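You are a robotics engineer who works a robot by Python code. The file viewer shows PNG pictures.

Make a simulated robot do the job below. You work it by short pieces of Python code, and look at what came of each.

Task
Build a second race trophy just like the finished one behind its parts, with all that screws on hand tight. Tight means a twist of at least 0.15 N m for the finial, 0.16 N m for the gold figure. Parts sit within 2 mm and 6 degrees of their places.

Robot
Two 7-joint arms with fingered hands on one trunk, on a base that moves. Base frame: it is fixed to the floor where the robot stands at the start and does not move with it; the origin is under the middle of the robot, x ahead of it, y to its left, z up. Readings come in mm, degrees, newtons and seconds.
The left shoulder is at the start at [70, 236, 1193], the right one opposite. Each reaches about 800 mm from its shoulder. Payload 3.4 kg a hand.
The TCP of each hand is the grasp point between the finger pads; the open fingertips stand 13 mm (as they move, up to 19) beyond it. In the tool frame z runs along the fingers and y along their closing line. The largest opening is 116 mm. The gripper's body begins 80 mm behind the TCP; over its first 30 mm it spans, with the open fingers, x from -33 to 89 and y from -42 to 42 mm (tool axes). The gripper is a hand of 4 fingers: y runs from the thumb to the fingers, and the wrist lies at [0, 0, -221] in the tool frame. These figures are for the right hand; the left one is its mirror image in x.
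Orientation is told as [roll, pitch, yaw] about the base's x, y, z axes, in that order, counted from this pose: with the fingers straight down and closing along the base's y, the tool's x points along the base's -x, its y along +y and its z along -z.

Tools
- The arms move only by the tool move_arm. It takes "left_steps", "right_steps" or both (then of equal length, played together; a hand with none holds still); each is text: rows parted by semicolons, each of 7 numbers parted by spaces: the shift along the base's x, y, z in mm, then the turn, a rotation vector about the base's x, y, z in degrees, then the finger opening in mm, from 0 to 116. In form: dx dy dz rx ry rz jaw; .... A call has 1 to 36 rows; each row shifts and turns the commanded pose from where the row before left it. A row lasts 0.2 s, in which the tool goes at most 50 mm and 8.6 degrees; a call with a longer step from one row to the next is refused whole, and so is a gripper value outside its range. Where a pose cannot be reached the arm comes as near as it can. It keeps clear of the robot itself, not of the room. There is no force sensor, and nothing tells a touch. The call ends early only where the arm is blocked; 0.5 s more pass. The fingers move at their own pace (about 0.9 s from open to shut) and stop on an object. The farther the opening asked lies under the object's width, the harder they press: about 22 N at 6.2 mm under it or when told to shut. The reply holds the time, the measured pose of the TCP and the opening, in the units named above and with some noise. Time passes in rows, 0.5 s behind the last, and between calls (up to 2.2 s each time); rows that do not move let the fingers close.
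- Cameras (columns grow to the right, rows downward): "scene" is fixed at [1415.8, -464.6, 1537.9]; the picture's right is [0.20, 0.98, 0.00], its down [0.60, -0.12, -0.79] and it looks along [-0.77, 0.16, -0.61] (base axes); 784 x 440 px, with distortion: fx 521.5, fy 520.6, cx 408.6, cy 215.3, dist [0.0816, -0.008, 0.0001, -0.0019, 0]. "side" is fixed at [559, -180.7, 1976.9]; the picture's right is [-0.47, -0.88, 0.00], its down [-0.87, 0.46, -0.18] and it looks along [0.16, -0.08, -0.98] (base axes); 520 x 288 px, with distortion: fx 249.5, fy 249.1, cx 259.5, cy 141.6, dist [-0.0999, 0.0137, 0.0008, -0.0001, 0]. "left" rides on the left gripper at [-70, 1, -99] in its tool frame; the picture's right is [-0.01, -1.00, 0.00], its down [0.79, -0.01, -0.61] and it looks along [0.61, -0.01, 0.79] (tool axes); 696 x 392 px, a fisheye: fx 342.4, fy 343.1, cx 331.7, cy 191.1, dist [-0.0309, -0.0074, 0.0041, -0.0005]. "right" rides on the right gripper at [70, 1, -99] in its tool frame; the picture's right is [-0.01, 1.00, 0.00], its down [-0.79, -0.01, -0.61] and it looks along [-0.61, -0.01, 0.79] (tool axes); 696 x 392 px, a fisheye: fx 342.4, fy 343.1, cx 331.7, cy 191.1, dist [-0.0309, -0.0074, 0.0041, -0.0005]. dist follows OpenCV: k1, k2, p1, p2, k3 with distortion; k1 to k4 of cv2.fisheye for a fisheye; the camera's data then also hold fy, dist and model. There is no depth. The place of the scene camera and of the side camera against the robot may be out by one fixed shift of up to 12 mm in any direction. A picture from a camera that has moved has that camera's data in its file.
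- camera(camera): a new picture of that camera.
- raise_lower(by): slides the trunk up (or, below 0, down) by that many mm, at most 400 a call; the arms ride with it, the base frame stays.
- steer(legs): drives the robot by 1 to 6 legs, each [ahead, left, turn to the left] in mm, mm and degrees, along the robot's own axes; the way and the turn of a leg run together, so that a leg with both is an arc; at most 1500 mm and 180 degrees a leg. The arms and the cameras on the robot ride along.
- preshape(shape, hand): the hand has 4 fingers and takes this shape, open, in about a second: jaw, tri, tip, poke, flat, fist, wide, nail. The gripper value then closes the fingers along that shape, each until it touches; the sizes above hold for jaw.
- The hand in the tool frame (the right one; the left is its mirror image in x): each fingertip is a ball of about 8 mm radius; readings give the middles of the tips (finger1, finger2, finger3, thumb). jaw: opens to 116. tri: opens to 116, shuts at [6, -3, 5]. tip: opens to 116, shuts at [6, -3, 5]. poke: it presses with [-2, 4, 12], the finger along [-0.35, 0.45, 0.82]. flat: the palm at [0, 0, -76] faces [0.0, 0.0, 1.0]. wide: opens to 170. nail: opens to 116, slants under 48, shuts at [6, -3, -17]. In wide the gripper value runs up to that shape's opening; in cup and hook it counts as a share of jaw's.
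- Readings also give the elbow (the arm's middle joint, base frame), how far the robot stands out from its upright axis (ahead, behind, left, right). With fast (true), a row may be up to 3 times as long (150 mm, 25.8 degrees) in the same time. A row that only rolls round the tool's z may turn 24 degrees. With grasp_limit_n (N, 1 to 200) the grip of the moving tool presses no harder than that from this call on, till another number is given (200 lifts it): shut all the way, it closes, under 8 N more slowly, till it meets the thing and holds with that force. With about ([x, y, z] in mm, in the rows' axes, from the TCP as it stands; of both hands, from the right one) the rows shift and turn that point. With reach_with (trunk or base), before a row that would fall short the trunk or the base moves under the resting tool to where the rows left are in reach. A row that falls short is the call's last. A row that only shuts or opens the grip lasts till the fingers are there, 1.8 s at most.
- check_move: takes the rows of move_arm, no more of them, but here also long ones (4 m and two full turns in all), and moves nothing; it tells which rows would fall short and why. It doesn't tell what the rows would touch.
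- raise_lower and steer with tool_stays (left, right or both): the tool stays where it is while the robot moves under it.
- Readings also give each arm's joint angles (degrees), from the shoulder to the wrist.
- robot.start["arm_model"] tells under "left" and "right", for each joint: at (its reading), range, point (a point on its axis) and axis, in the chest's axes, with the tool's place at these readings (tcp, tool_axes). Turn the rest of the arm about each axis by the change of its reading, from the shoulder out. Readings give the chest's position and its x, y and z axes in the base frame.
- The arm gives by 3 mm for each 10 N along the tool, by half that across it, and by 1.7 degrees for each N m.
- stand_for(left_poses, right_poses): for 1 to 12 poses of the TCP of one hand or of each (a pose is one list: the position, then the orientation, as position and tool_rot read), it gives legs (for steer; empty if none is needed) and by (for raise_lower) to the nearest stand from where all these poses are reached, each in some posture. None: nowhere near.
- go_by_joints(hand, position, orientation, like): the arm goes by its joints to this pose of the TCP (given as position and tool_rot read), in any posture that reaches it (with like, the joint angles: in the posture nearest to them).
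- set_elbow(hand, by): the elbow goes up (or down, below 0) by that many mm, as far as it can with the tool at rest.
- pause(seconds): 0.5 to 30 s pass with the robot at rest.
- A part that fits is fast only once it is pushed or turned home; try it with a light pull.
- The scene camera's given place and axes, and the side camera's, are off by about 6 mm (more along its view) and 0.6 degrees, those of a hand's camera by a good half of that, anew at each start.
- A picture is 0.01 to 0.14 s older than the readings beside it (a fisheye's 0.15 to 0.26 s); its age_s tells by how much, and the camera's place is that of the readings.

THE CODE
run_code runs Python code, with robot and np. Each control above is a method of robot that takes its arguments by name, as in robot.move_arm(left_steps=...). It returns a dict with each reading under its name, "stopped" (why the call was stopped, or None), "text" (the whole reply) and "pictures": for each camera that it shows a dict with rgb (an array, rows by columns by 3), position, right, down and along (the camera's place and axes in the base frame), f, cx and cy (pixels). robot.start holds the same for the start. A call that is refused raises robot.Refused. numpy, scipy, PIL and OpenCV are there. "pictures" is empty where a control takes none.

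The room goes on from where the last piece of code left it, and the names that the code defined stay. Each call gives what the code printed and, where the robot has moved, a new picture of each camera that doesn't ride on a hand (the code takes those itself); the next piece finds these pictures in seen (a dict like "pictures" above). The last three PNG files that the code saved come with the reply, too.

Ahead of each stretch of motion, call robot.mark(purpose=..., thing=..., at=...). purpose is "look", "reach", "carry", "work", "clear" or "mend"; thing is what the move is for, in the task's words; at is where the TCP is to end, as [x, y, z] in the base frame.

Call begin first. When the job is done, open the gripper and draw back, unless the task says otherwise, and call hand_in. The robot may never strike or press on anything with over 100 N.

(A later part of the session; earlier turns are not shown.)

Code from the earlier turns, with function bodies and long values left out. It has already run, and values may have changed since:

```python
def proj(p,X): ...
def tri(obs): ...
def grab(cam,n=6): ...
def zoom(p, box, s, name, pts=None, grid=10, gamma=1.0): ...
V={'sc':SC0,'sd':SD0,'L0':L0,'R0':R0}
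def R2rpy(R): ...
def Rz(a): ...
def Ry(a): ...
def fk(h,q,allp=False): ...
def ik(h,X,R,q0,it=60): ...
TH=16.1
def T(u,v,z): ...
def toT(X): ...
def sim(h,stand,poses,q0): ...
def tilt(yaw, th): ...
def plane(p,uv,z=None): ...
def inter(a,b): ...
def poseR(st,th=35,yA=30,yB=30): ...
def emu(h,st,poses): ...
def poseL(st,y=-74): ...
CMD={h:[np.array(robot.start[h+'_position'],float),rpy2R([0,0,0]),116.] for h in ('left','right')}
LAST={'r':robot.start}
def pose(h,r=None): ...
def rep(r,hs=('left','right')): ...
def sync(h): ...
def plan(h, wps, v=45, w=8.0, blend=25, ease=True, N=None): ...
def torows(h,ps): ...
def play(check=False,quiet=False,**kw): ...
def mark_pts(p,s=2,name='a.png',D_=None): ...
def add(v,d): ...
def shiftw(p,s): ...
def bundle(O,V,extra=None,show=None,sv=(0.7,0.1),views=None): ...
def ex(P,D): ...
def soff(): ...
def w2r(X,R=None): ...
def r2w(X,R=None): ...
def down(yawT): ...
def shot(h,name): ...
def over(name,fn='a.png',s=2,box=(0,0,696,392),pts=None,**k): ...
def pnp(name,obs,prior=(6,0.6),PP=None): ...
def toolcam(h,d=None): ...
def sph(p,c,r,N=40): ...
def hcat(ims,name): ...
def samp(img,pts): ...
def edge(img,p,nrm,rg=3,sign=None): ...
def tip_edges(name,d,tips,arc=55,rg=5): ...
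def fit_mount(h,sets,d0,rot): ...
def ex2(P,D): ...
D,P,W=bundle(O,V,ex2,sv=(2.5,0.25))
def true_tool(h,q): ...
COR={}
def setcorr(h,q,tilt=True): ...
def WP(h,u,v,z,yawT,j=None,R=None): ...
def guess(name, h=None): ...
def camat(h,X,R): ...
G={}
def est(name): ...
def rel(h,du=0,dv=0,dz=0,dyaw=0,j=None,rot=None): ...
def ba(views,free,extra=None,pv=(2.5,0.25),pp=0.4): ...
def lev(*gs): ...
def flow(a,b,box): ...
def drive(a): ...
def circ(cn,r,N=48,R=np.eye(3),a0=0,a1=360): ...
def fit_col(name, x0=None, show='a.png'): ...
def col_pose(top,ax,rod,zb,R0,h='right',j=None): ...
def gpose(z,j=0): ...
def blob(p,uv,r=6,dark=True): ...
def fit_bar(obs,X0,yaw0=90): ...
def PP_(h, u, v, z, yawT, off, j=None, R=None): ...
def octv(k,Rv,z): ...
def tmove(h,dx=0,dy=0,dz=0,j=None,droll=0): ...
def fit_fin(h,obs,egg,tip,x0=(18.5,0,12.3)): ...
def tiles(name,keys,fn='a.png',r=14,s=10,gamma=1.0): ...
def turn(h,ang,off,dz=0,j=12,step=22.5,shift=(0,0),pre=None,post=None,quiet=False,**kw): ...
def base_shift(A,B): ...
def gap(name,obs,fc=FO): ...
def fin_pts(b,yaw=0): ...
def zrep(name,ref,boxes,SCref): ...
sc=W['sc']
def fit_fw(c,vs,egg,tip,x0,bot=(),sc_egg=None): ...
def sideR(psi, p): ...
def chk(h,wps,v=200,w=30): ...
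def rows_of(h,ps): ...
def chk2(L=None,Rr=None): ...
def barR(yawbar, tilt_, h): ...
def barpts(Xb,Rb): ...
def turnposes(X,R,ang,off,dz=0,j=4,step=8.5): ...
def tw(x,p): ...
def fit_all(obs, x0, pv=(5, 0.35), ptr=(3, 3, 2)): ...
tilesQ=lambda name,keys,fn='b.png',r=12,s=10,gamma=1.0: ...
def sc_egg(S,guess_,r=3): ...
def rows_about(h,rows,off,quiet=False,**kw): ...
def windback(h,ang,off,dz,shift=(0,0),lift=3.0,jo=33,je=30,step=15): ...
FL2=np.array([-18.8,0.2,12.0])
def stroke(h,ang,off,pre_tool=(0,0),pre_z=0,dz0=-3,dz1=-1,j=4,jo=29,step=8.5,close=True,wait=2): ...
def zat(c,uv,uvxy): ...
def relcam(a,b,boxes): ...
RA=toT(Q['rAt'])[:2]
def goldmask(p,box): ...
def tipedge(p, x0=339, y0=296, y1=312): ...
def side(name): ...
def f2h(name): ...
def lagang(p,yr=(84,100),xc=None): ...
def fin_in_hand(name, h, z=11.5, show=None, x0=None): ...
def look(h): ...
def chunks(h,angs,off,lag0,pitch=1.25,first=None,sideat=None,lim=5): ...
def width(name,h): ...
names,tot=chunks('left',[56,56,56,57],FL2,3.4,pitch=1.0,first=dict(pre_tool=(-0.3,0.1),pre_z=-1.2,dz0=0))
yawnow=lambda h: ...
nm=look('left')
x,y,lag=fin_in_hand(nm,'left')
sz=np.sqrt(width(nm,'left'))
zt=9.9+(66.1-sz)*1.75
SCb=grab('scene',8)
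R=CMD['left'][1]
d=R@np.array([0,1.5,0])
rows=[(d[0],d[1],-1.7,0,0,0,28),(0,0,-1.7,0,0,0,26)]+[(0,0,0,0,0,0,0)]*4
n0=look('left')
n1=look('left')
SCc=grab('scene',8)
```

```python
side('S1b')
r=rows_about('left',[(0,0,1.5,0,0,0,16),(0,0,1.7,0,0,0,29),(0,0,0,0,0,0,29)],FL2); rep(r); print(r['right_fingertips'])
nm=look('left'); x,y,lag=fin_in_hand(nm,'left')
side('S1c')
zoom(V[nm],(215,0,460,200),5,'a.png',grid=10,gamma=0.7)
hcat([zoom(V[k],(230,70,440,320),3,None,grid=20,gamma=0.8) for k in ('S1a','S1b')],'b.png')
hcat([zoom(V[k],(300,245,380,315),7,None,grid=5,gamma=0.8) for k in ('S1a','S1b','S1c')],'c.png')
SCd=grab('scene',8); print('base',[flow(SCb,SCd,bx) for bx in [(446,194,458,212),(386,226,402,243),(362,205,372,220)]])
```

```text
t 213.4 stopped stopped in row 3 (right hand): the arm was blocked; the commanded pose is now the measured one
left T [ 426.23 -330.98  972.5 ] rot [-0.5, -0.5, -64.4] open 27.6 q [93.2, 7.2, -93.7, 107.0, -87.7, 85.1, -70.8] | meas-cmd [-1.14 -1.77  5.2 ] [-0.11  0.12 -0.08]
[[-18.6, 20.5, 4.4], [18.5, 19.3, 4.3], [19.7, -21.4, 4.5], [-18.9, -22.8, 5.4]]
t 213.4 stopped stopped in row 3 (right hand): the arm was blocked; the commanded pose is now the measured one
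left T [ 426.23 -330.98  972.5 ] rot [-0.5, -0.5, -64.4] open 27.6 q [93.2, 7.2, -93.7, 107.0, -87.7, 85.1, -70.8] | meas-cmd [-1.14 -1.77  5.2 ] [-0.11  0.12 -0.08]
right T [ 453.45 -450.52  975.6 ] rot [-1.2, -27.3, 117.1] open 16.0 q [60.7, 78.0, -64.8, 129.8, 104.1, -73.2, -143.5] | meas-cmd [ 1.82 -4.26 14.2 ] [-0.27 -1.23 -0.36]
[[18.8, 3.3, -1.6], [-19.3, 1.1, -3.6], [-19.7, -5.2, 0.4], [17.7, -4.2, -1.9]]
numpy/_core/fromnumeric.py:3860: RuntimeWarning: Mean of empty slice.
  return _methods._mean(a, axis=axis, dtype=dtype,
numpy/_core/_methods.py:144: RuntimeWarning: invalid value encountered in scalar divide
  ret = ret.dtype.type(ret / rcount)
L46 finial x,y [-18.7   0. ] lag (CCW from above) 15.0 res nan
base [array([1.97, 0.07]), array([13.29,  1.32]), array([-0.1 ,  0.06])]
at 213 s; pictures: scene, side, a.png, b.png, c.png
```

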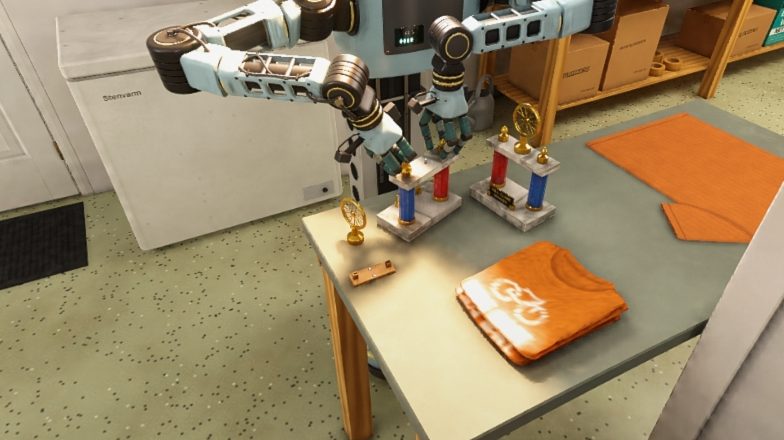

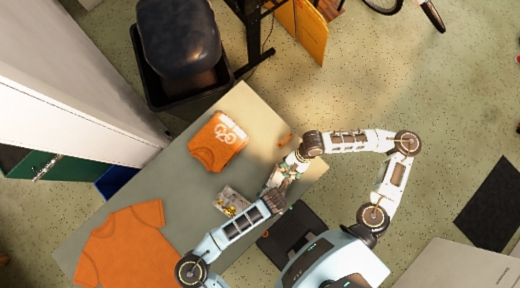

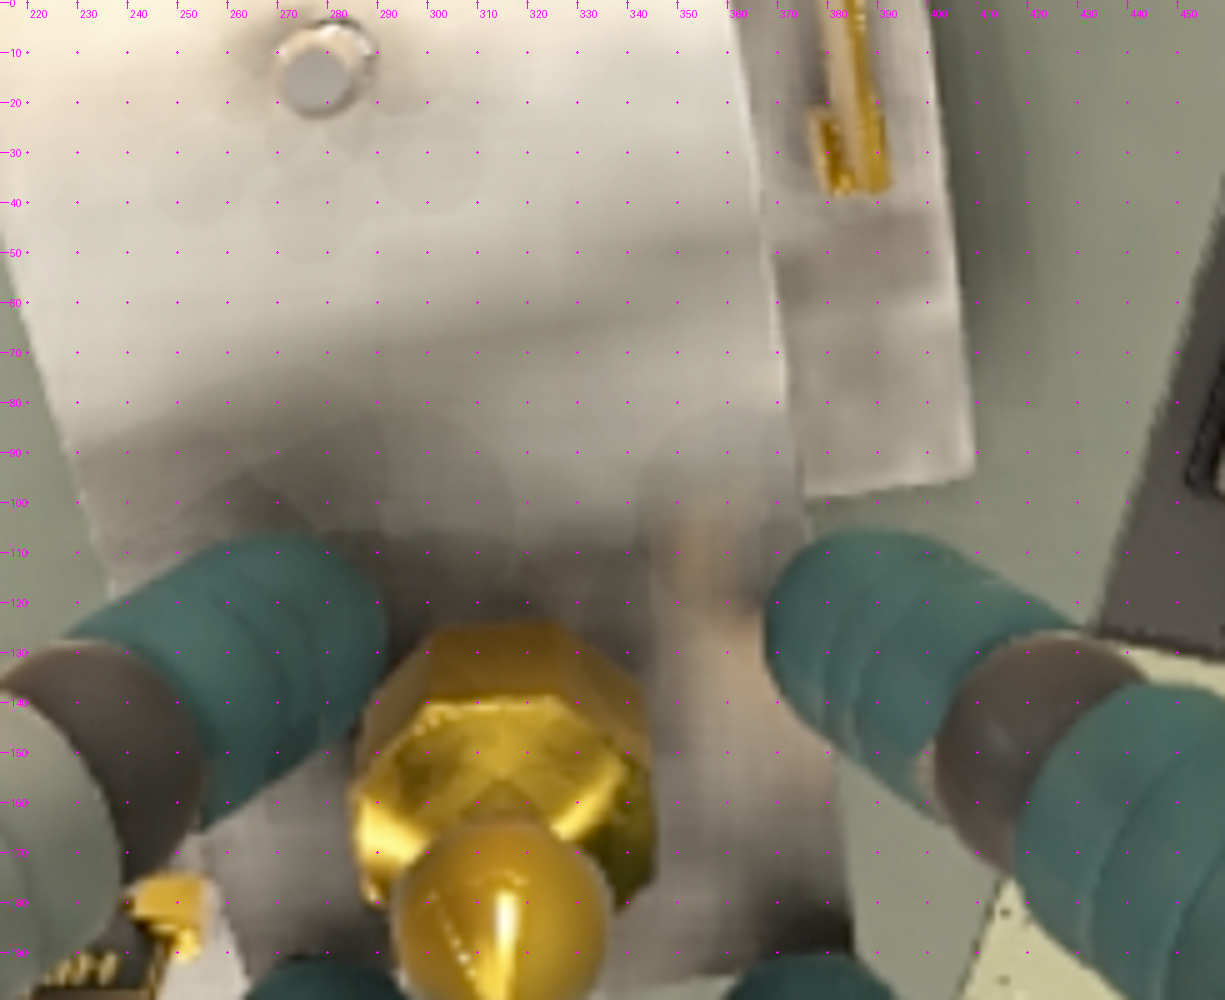

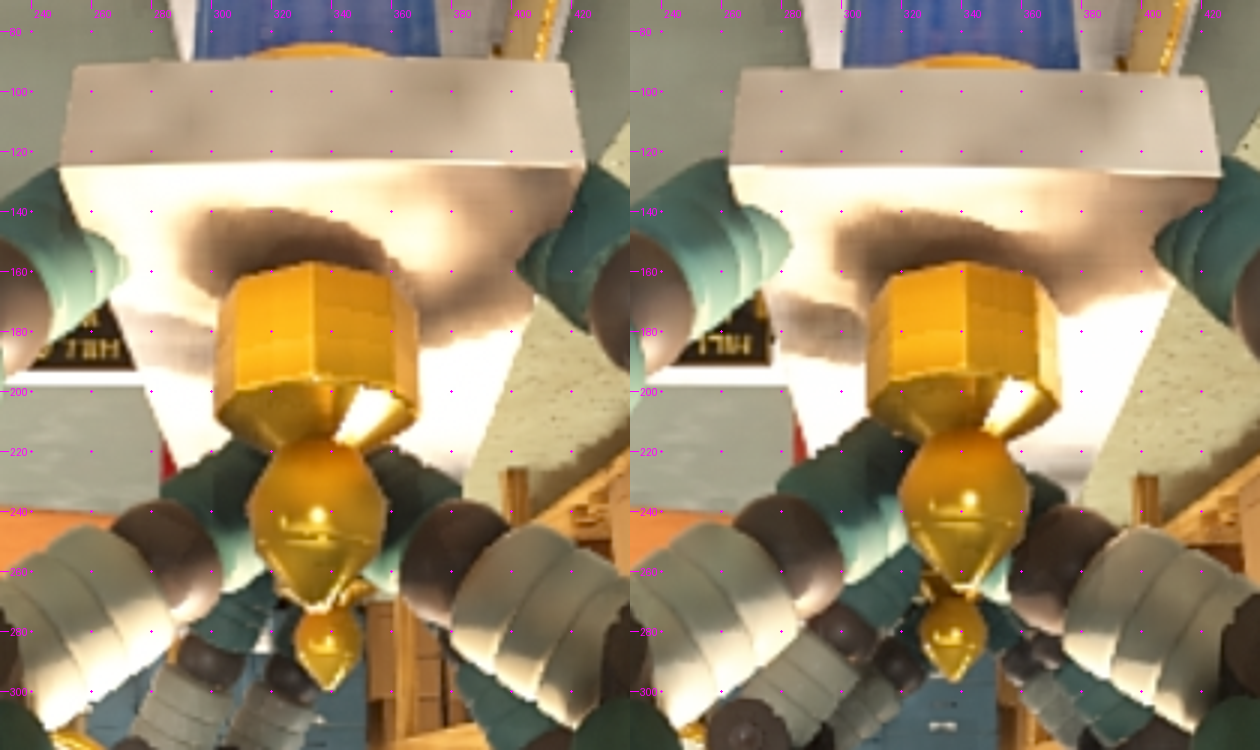

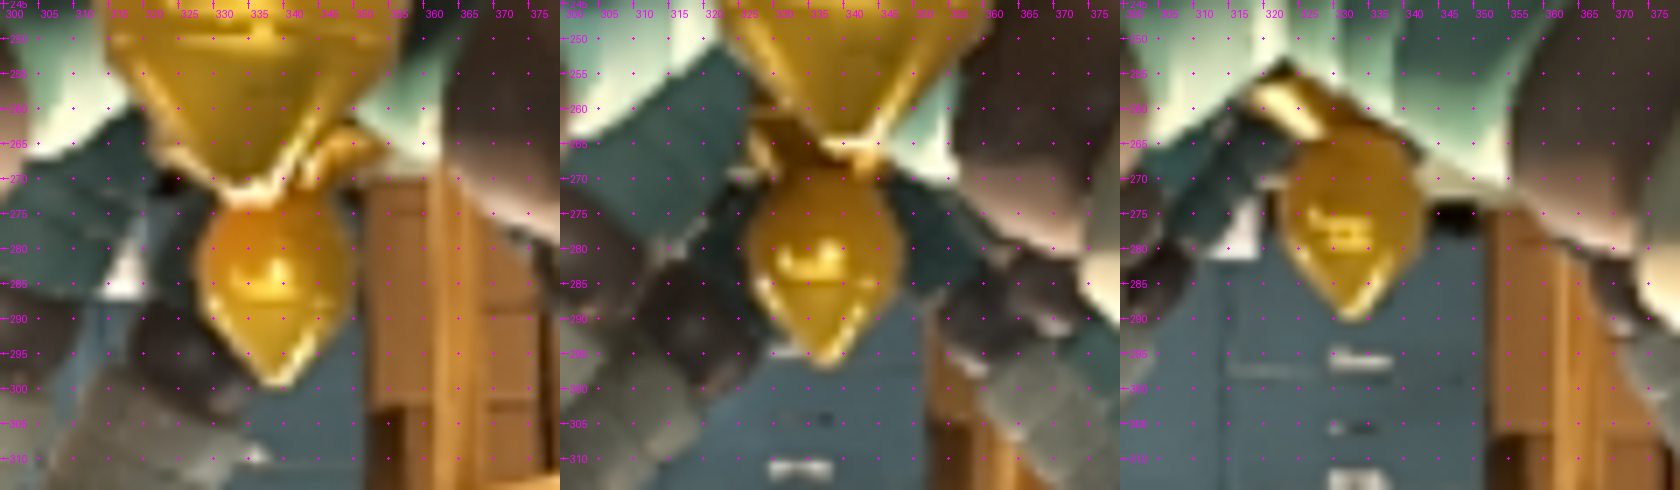

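```python
print(LAST['r']['text'])
zoom(V['S1c'],(0,0,696,392),2,'a.png',grid=50)
zoom(V['L46'],(0,0,696,392),2,'b.png',grid=50)
hcat([zoom(s,(345,110,485,250),6,None) for s in (SCb,SCd)],'c.png')
```

```text
clock: 213.4
left_position: [501.3, -199.8, 972.5]
left_tool_rot: [-0.5, -0.5, -64.4]
left_opening: 27.6
left_shape: jaw
left_fingertips: [[-18.6, 20.5, 4.4], [18.5, 19.3, 4.3], [19.7, -21.4, 4.5], [-18.9, -22.8, 5.4]]
left_joint angles: [93.2, 7.2, -93.7, 107.0, -87.7, 85.1, -70.8]
left_elbow: [440.1, 101.2, 1213.4]
right_position: [560.6, -307.1, 975.6]
right_tool_rot: [-1.2, -27.3, 117.1]
right_opening: 16.0
right_shape: tri
right_fingertips: [[18.8, 3.3, -1.6], [-19.3, 1.1, -3.6], [-19.7, -5.2, 0.4], [17.7, -4.2, -1.9]]
right_joint angles: [60.7, 78.0, -64.8, 129.8, 104.1, -73.2, -143.5]
right_elbow: [452.4, -665.5, 1170.0]
left joints allow a turn about the tool's z of: [100.0, -240.0]
trunk travel left (down, up): [-707.0, 233.0]
robot x, y, heading: [173.1, -223.4, 15.9]
stands out: [417.0, 263.0, 301.0, 568.0]
chest position: [176.0, -227.0, 1200.6]
chest axes: [[0.9619, 0.2733, -0.0011], [-0.2733, 0.9619, 0.0011], [0.0014, -0.0007, 1.0]]
stopped in row 3 (right hand): the arm was blocked; the commanded pose is now the measured one
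at 213 s; pictures: a.png, b.png, c.png
```

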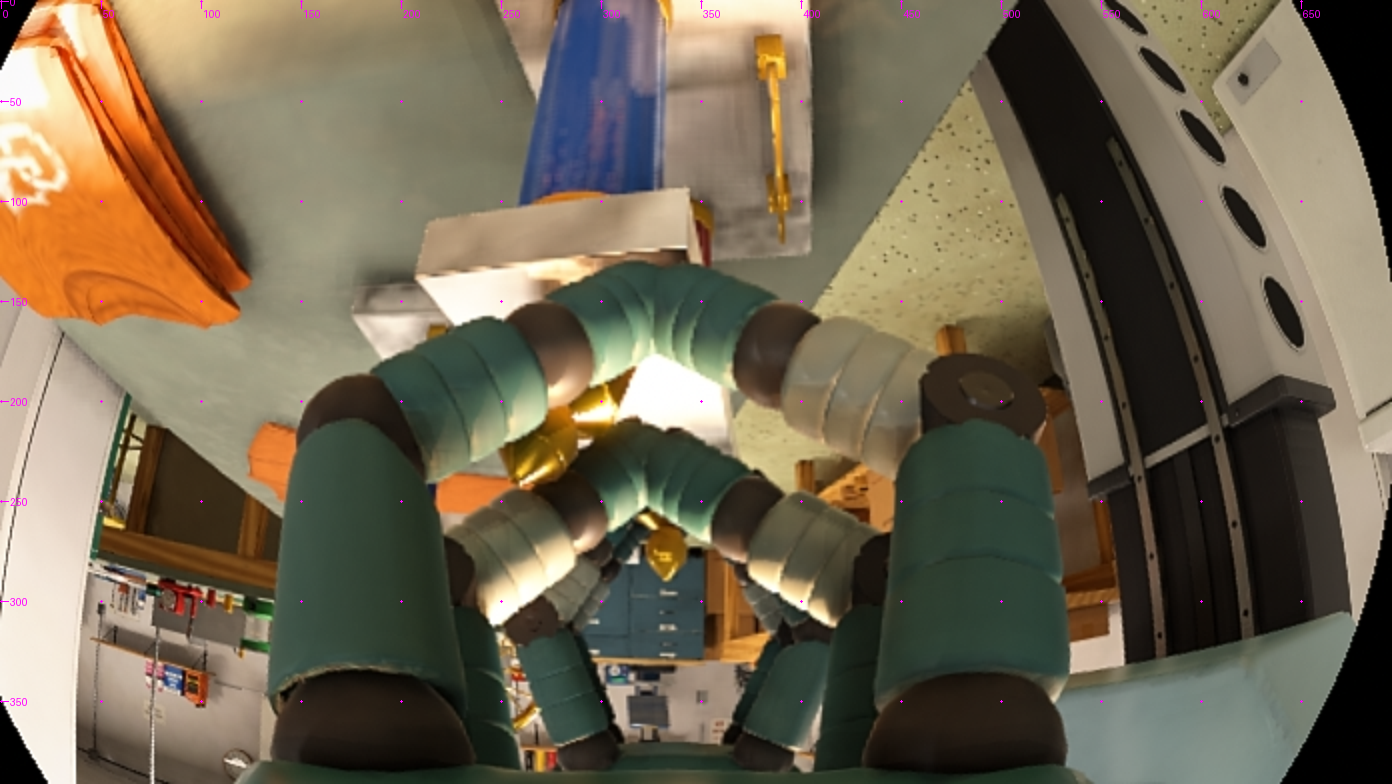

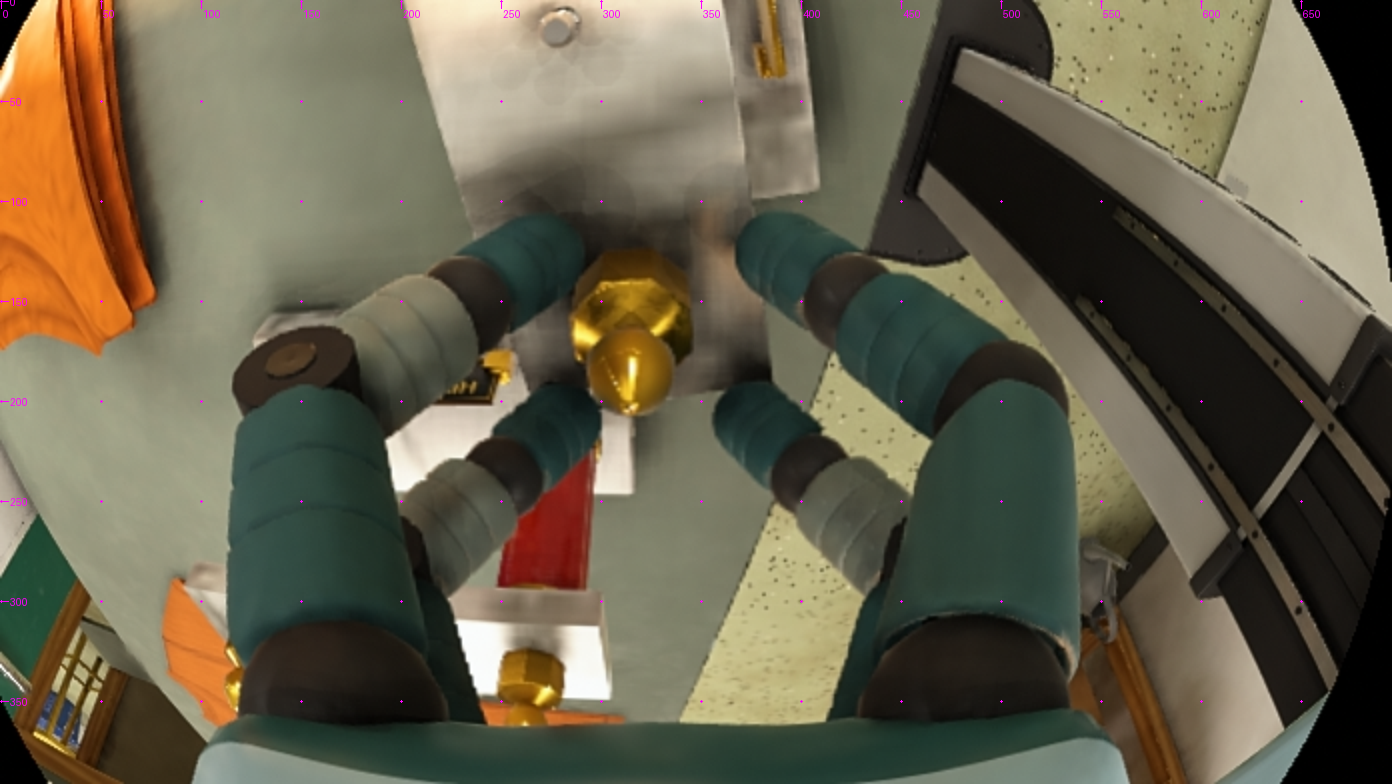

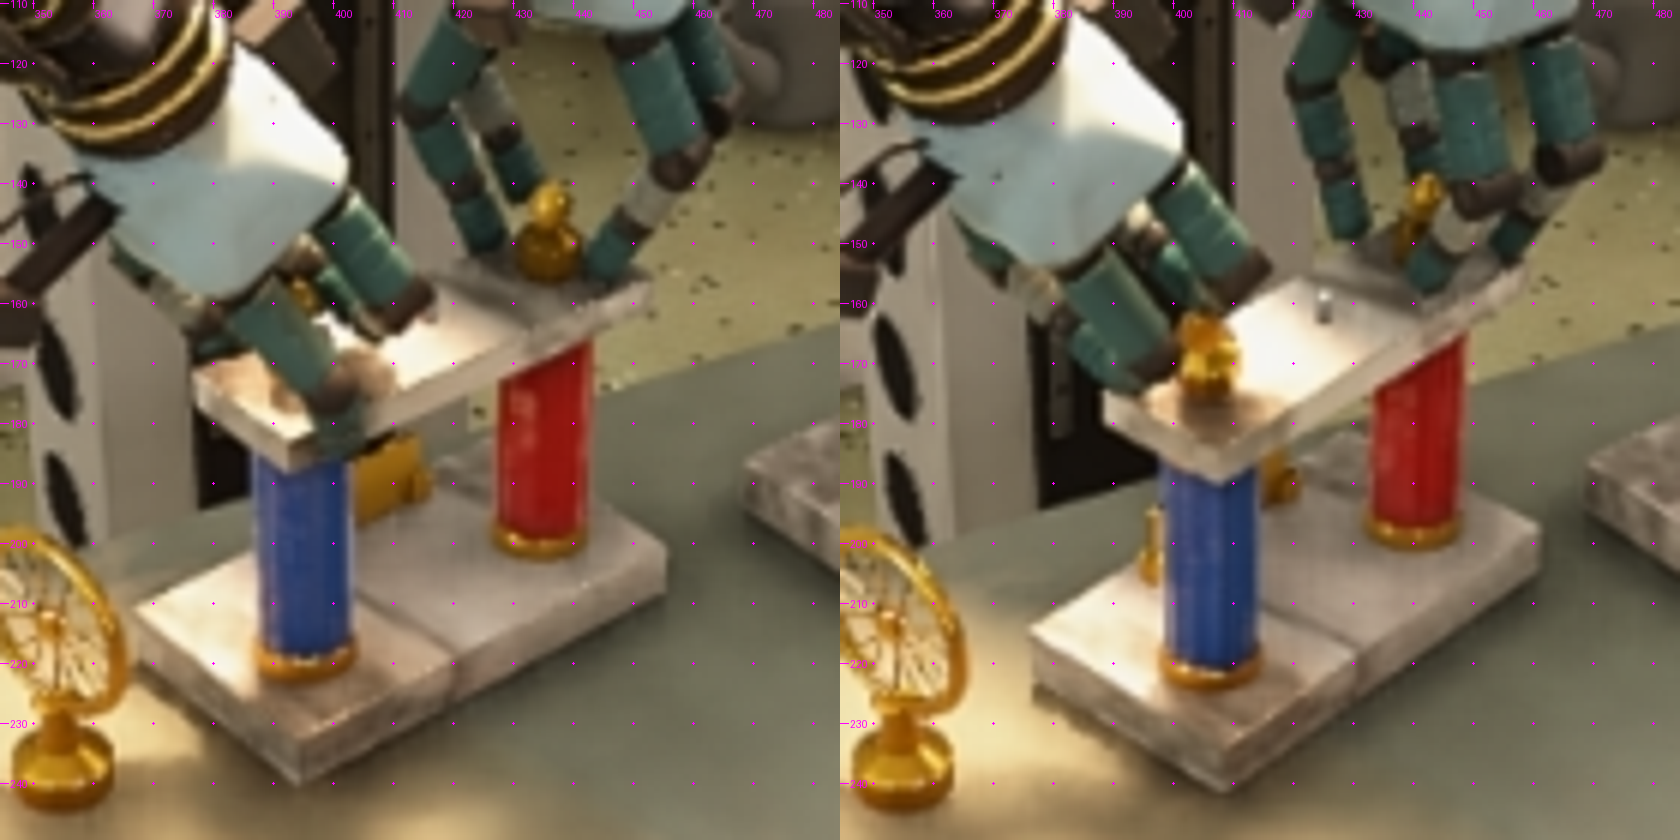

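```python
for h in ('left','right'): sync(h)
CMD['left'][2]=29; CMD['right'][2]=22
COR['left']=(T(0,0,1.0),np.eye(3)); COR['right']=(T(-1,0,0.5),np.eye(3))
G['L46']=guess('L46'); V['S1c']['tcp']=pose('right'); G['S1c']=guess('S1c'); W.pop('S1c',None)
zoom(SCd,(365,130,470,250),10,'a.png',grid=5)
hcat([zoom(V['S1c'],bx,8,None,grid=5) for bx in [(200,100,235,145),(330,85,360,135),(390,110,415,140),(165,135,195,170),(245,175,325,250)]],'b.png')
hcat([zoom(V['L46'],bx,8,None,grid=5) for bx in [(395,80,420,105),(370,180,400,205),(262,0,295,28),(305,235,325,255),(290,300,315,355)]],'c.png')
```

```text
at 213 s; pictures: a.png, b.png, c.png
```

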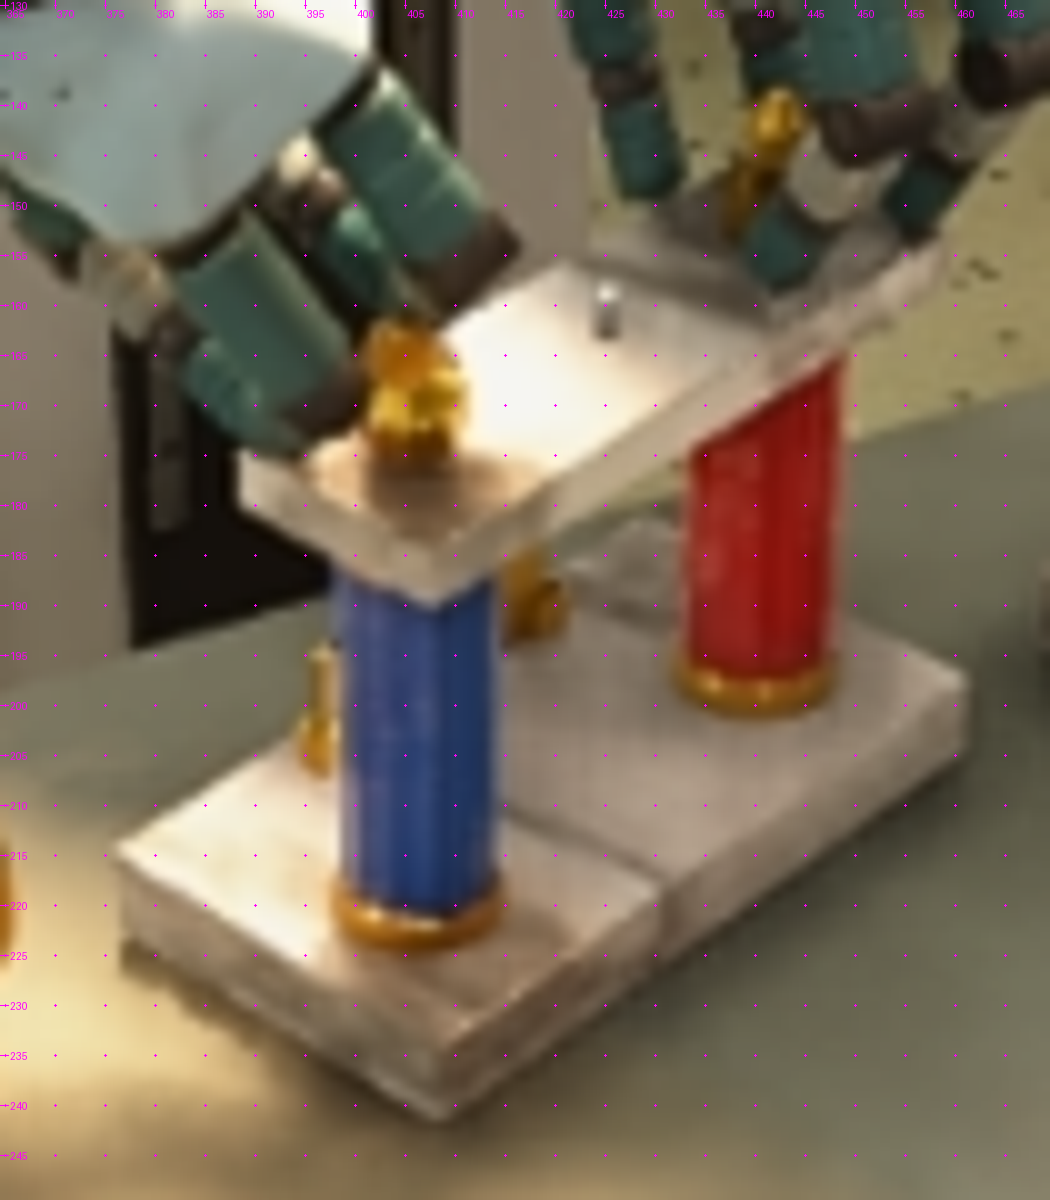

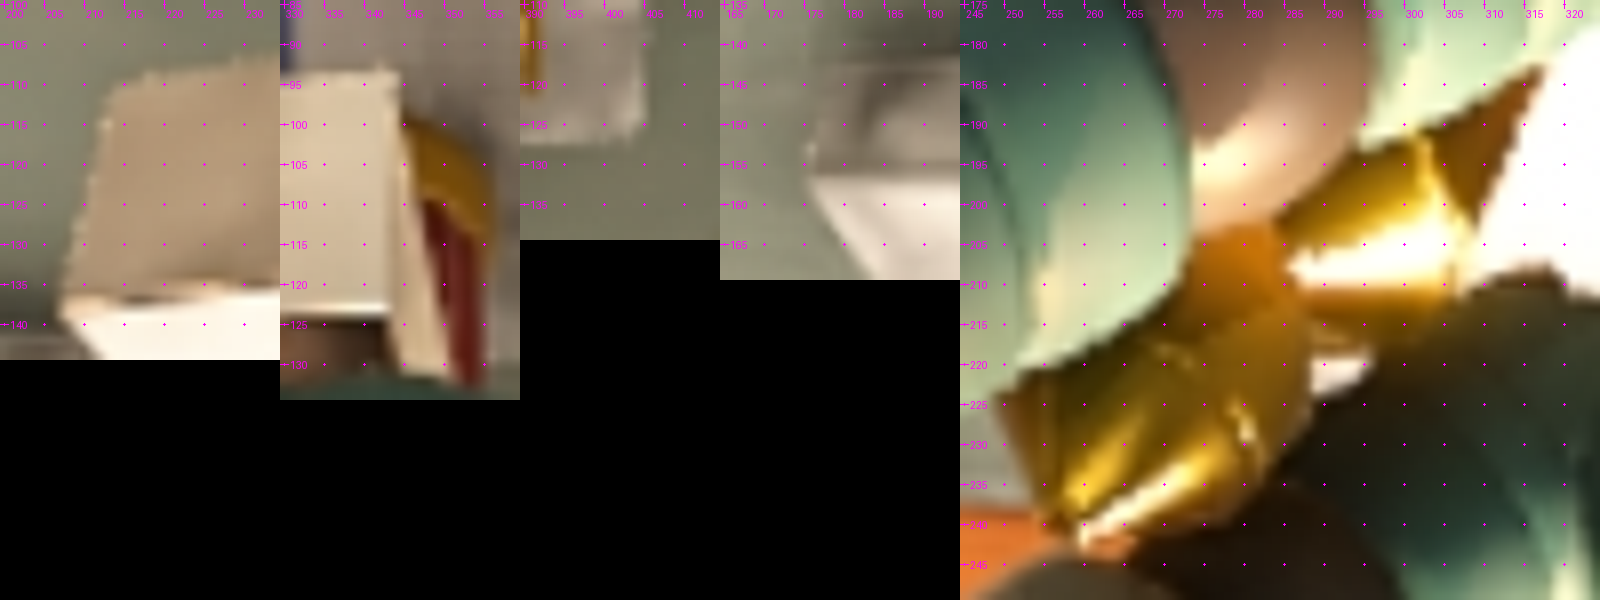

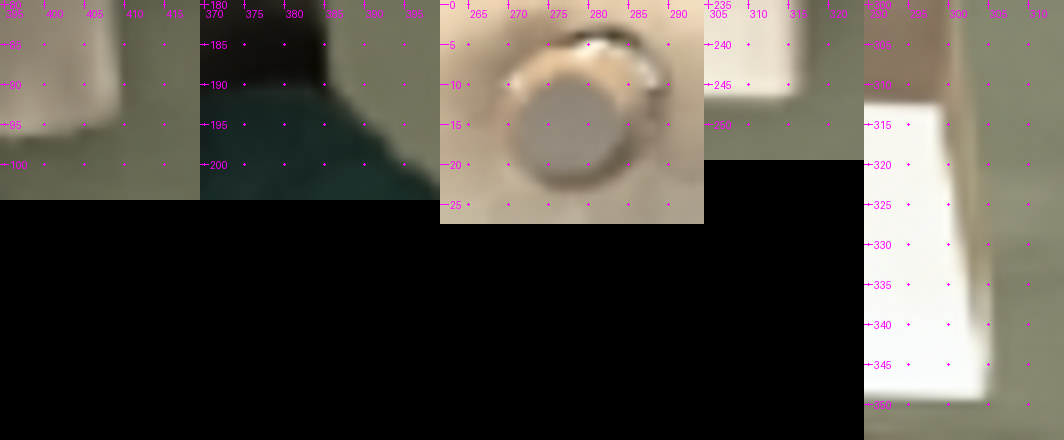

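```python
SCe=grab('scene',10); nr=look('right'); nl=look('left'); SDe=grab('side',8)
zoom(SCe,(375,135,445,200),14,'a.png',grid=5)
zoom(V[nr],(190,80,420,280),6,'b.png',grid=10,gamma=0.8)
zoom(V[nl],(0,0,696,392),2,'c.png',grid=50)
print(toT(V[nr]['position']),toT(V['S1c']['position']))
```

```text
[ 471.54 -555.87 1030.7 ] [ 471.54 -555.87 1030.7 ]
at 213 s; pictures: a.png, b.png, c.png
```

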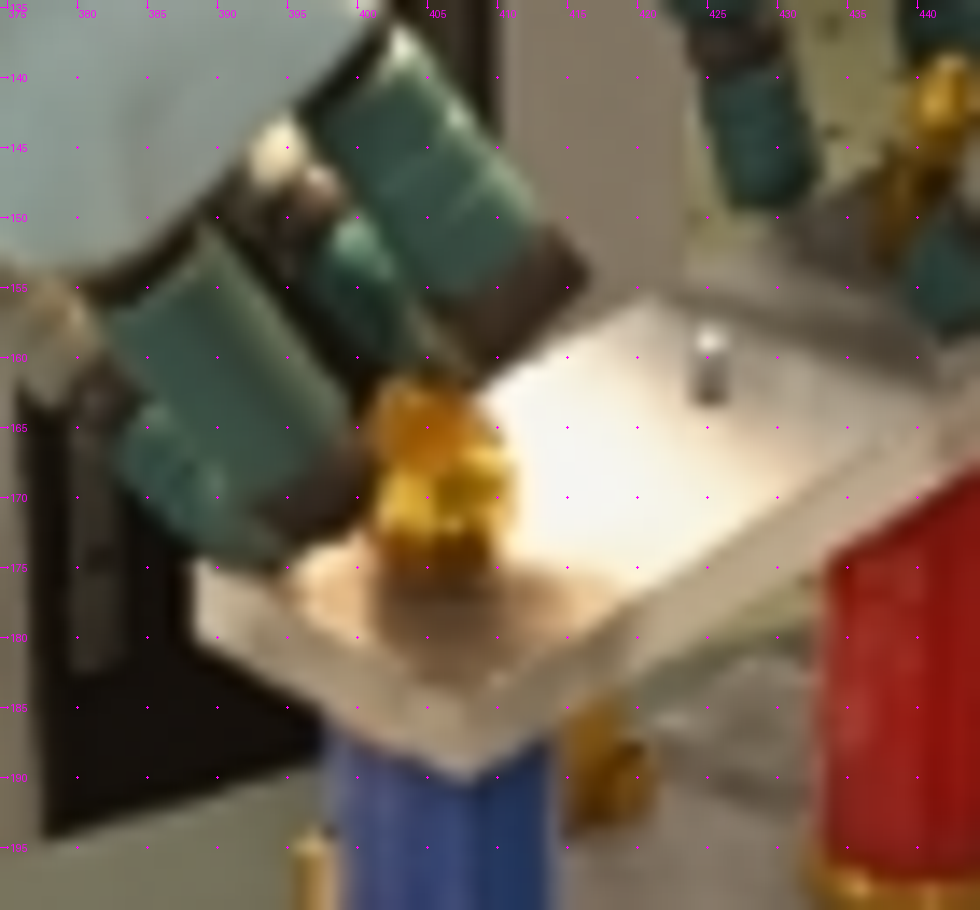

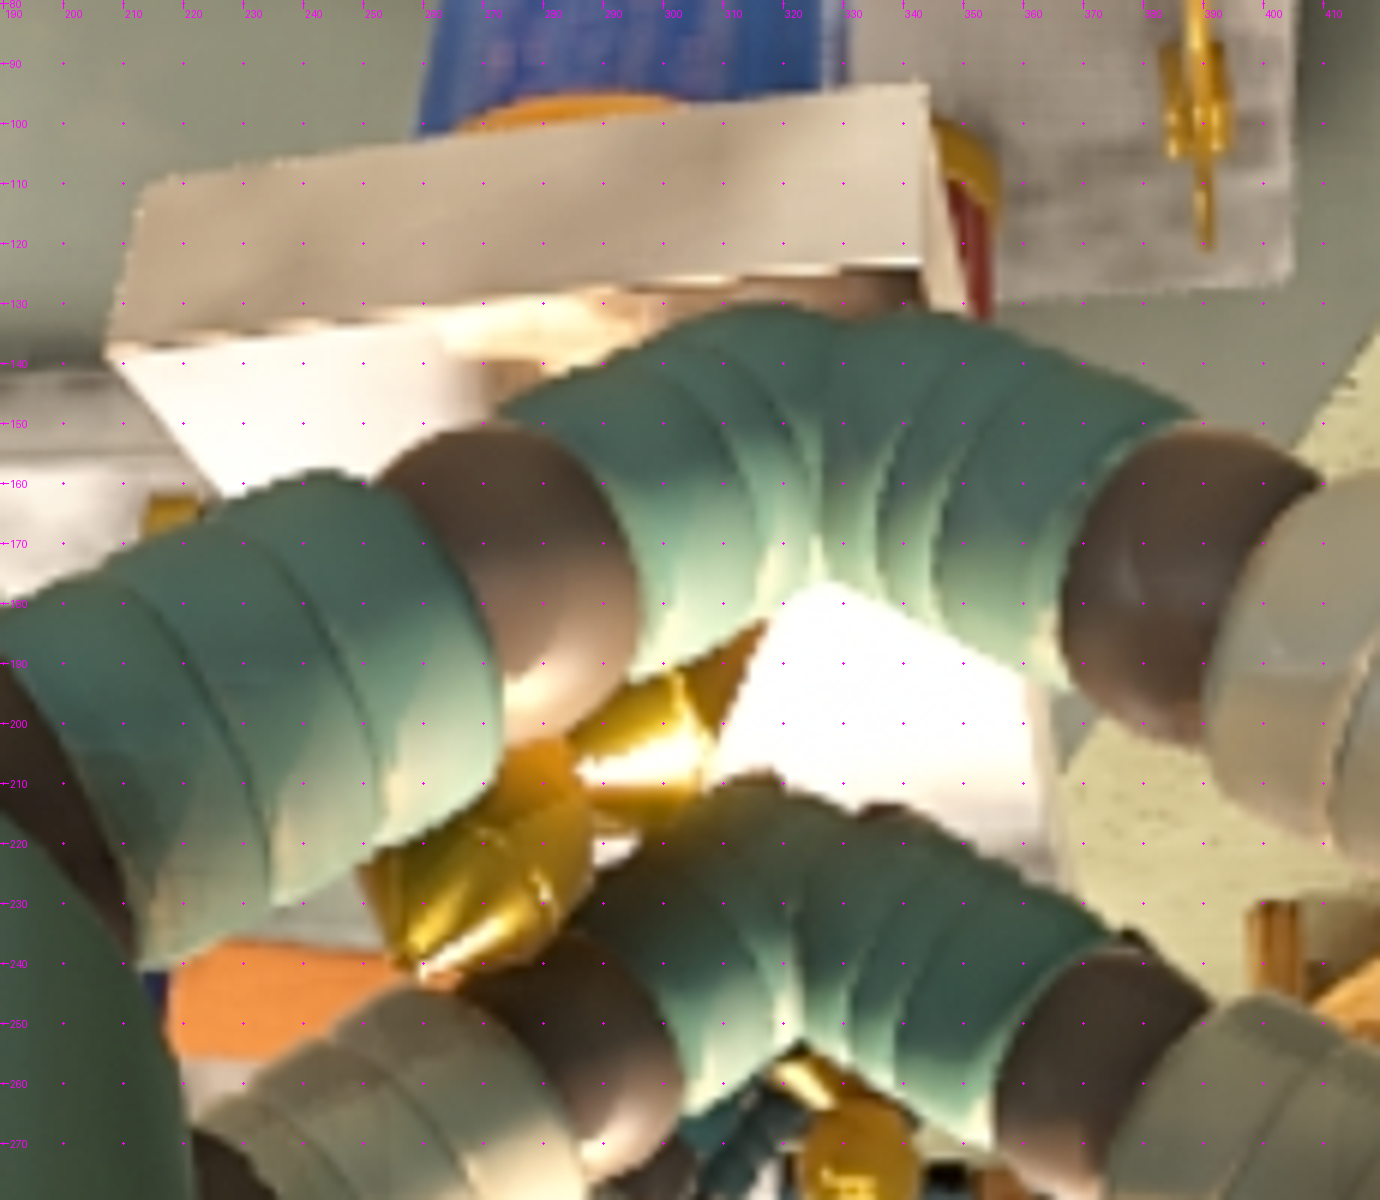

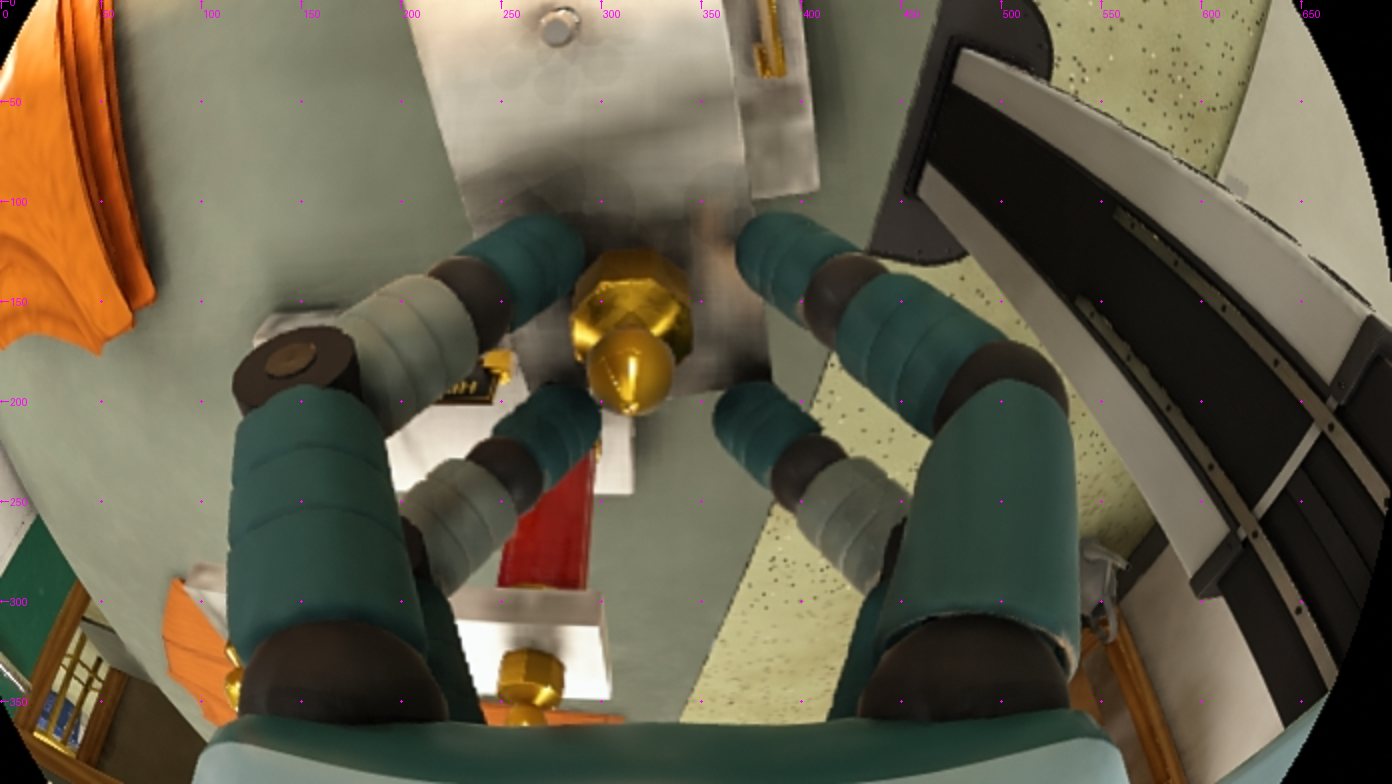

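```python
SCO2={'B1':(375.8,214.3),'B4':(409.3,233.5),'B3':(461.8,197.5),'B2':(428.5,181),'c--':(408,184.3),'c-+':(388.3,174.5),'c+-':(459,153.5),'st':(425.2,158.7)}
OR={'c--':(206.8,138.3),'b--':(213,110.5),'b-+':(344.3,93.2),'c-+':(343,123),'B2':(405.5,126.5),'M2':(175.3,156.5)}
OL={'B2':(409.5,94.5),'st':(277.3,15),'M4':(316.8,246.7),'Mt1':(299.3,312.5),'Mt4':(305,349.7)}
xt,Q=fit_all({'sc':SCO2,nr:OR,nl:OL},[448,-390,111],ptr=(20,20,10))
c=W[nr]
tip,e=tri([(c,np.array([259.5,243.])),(sc,np.array([404.5,164.]))])[:2]; print('tip?',toT(tip),e)
egg,e=tri([(c,np.array([268.5,221.])),(sc,np.array([404.7,165.2]))])[:2]; print('egg',toT(egg),e)
X,R=true_tool('right',c)
for t in LAST['r']['right_fingertips']: print('tip',toT(X+R@np.array(t)))
print('rodB',toT(Q['rBt']),'tool axes',toT(R[:,0]),toT(R[:,1]),toT(R[:,2]))
```

```text
trophy [ 450.68 -389.22  110.34] bar off [ 0.25  0.46 -0.13] rodA [ 432.1  -337.19  968.  ] rodB [ 468.94 -440.44  968.  ] stud [ 450.93 -388.77  967.3 ]
sc {'B1': [0.2, 0.3], 'B4': [-0.0, 0.3], 'B3': [-0.5, -0.6], 'B2': [0.1, -0.3], 'c--': [0.1, 0.1], 'c-+': [0.2, -0.2], 'c+-': [0.3, -1.3], 'st': [-0.1, 0.0]}
R52 {'c--': [-0.4, 0.5], 'b--': [0.6, -0.9], 'b-+': [-0.8, -0.6], 'c-+': [0.5, 0.6], 'B2': [-0.2, 0.1], 'M2': [0.4, 0.3]}
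L47 {'B2': [-0.1, 0.1], 'st': [0.0, -0.1], 'M4': [0.3, 0.1], 'Mt1': [-0.3, 0.1], 'Mt4': [0.0, -0.1]}
R52 d [ 0.08 -1.09 -2.9 ] TCP [ 453.56 -451.39  973.03] [ -1.18 -27.72 101.44]
L47 d [ 1.32 -3.03 -2.4 ] TCP [ 427.26 -333.79  969.28] [ -0.72  -0.35 -80.61]
tip? [ 478.58 -449.76  993.69] [array([-0.2, -0.4]), array([ 0. , -2.4])]
egg [ 476.09 -448.05  984.9 ] [array([-0. , -0.1]), array([ 0. , -0.6])]
tip [ 453.73 -469.06  965.65]
tip [ 449.35 -436.51  985.18]
tip [ 455.17 -433.13  981.94]
tip [ 460.93 -466.83  966.56]
rodB [ 468.94 -440.44  968.  ] tool axes [ 0.18 -0.87 -0.47] [-0.98 -0.19 -0.02] [-0.07  0.46 -0.89]
at 213 s; pictures: none, as the robot has not moved
```

```python
setcorr('right',W[nr]); setcorr('left',W[nl])
X,R,_=CMD['right']
ps=[(X+T(0,0.5,6),R,0),(X+T(0,0.5,17),R,0),(X+T(0,-1,31),R,0),(X+T(0,-4,42),R,0)]
robot.mark(purpose='mend',thing='finial',at=[float(a) for a in ps[-1][0]])
r=play(right=ps); rep(r); print(r['right_fingertips'],r['left_fingertips'],r['chest position'])
SCf_=grab('scene',10); nr=look('right'); nl=look('left')
zoom(SCf_,(375,125,465,205),11,'a.png',grid=5)
zoom(V[nr],(0,0,696,392),2,'b.png',grid=50)
zoom(V[nl],(0,0,696,392),2,'c.png',grid=50)
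```

```text
true TCP [ 453.56 -451.39  973.03] rot(T) [ -1.18 -27.72 101.44] cmd-true [-0.11  0.87  2.57] [-0.41 -0.1  -0.45]
true TCP [ 427.26 -333.79  969.28] rot(T) [ -0.72  -0.35 -80.61] cmd-true [-1.03  2.81  3.22] [-0.11 -0.24  0.12]
t 215.5 stopped None
right T [ 453.47 -453.33 1014.7 ] rot [-1.1, -27.5, 117.2] open 0.1 q [67.8, 78.5, -62.2, 130.0, 111.1, -78.9, -141.3] | meas-cmd [ 0.02  1.18 -2.9 ] [0.14 0.17 0.15]
t 215.5 stopped None
left T [ 428.62 -332.09  972.2 ] rot [-0.3, -0.4, -64.4] open 27.7 q [94.3, 7.2, -92.7, 107.0, -86.5, 86.2, -70.6] | meas-cmd [ 2.39 -1.11 -0.3 ] [ 0.18 -0.14  0.  ]
right T [ 453.47 -453.33 1014.7 ] rot [-1.1, -27.5, 117.2] open 0.1 q [67.8, 78.5, -62.2, 130.0, 111.1, -78.9, -141.3] | meas-cmd [ 0.02  1.18 -2.9 ] [0.14 0.17 0.15]
[[19.0, 5.3, 4.5], [-19.0, 3.7, 4.1], [-19.8, -3.9, 3.4], [18.6, -6.0, 2.8]] [[-18.9, 24.0, 4.5], [18.6, 22.5, 4.9], [19.0, -21.4, 4.9], [-18.9, -22.8, 5.4]] [176.9, -227.2, 1190.0]
at 215 s; pictures: scene, side, a.png, b.png, c.png
```

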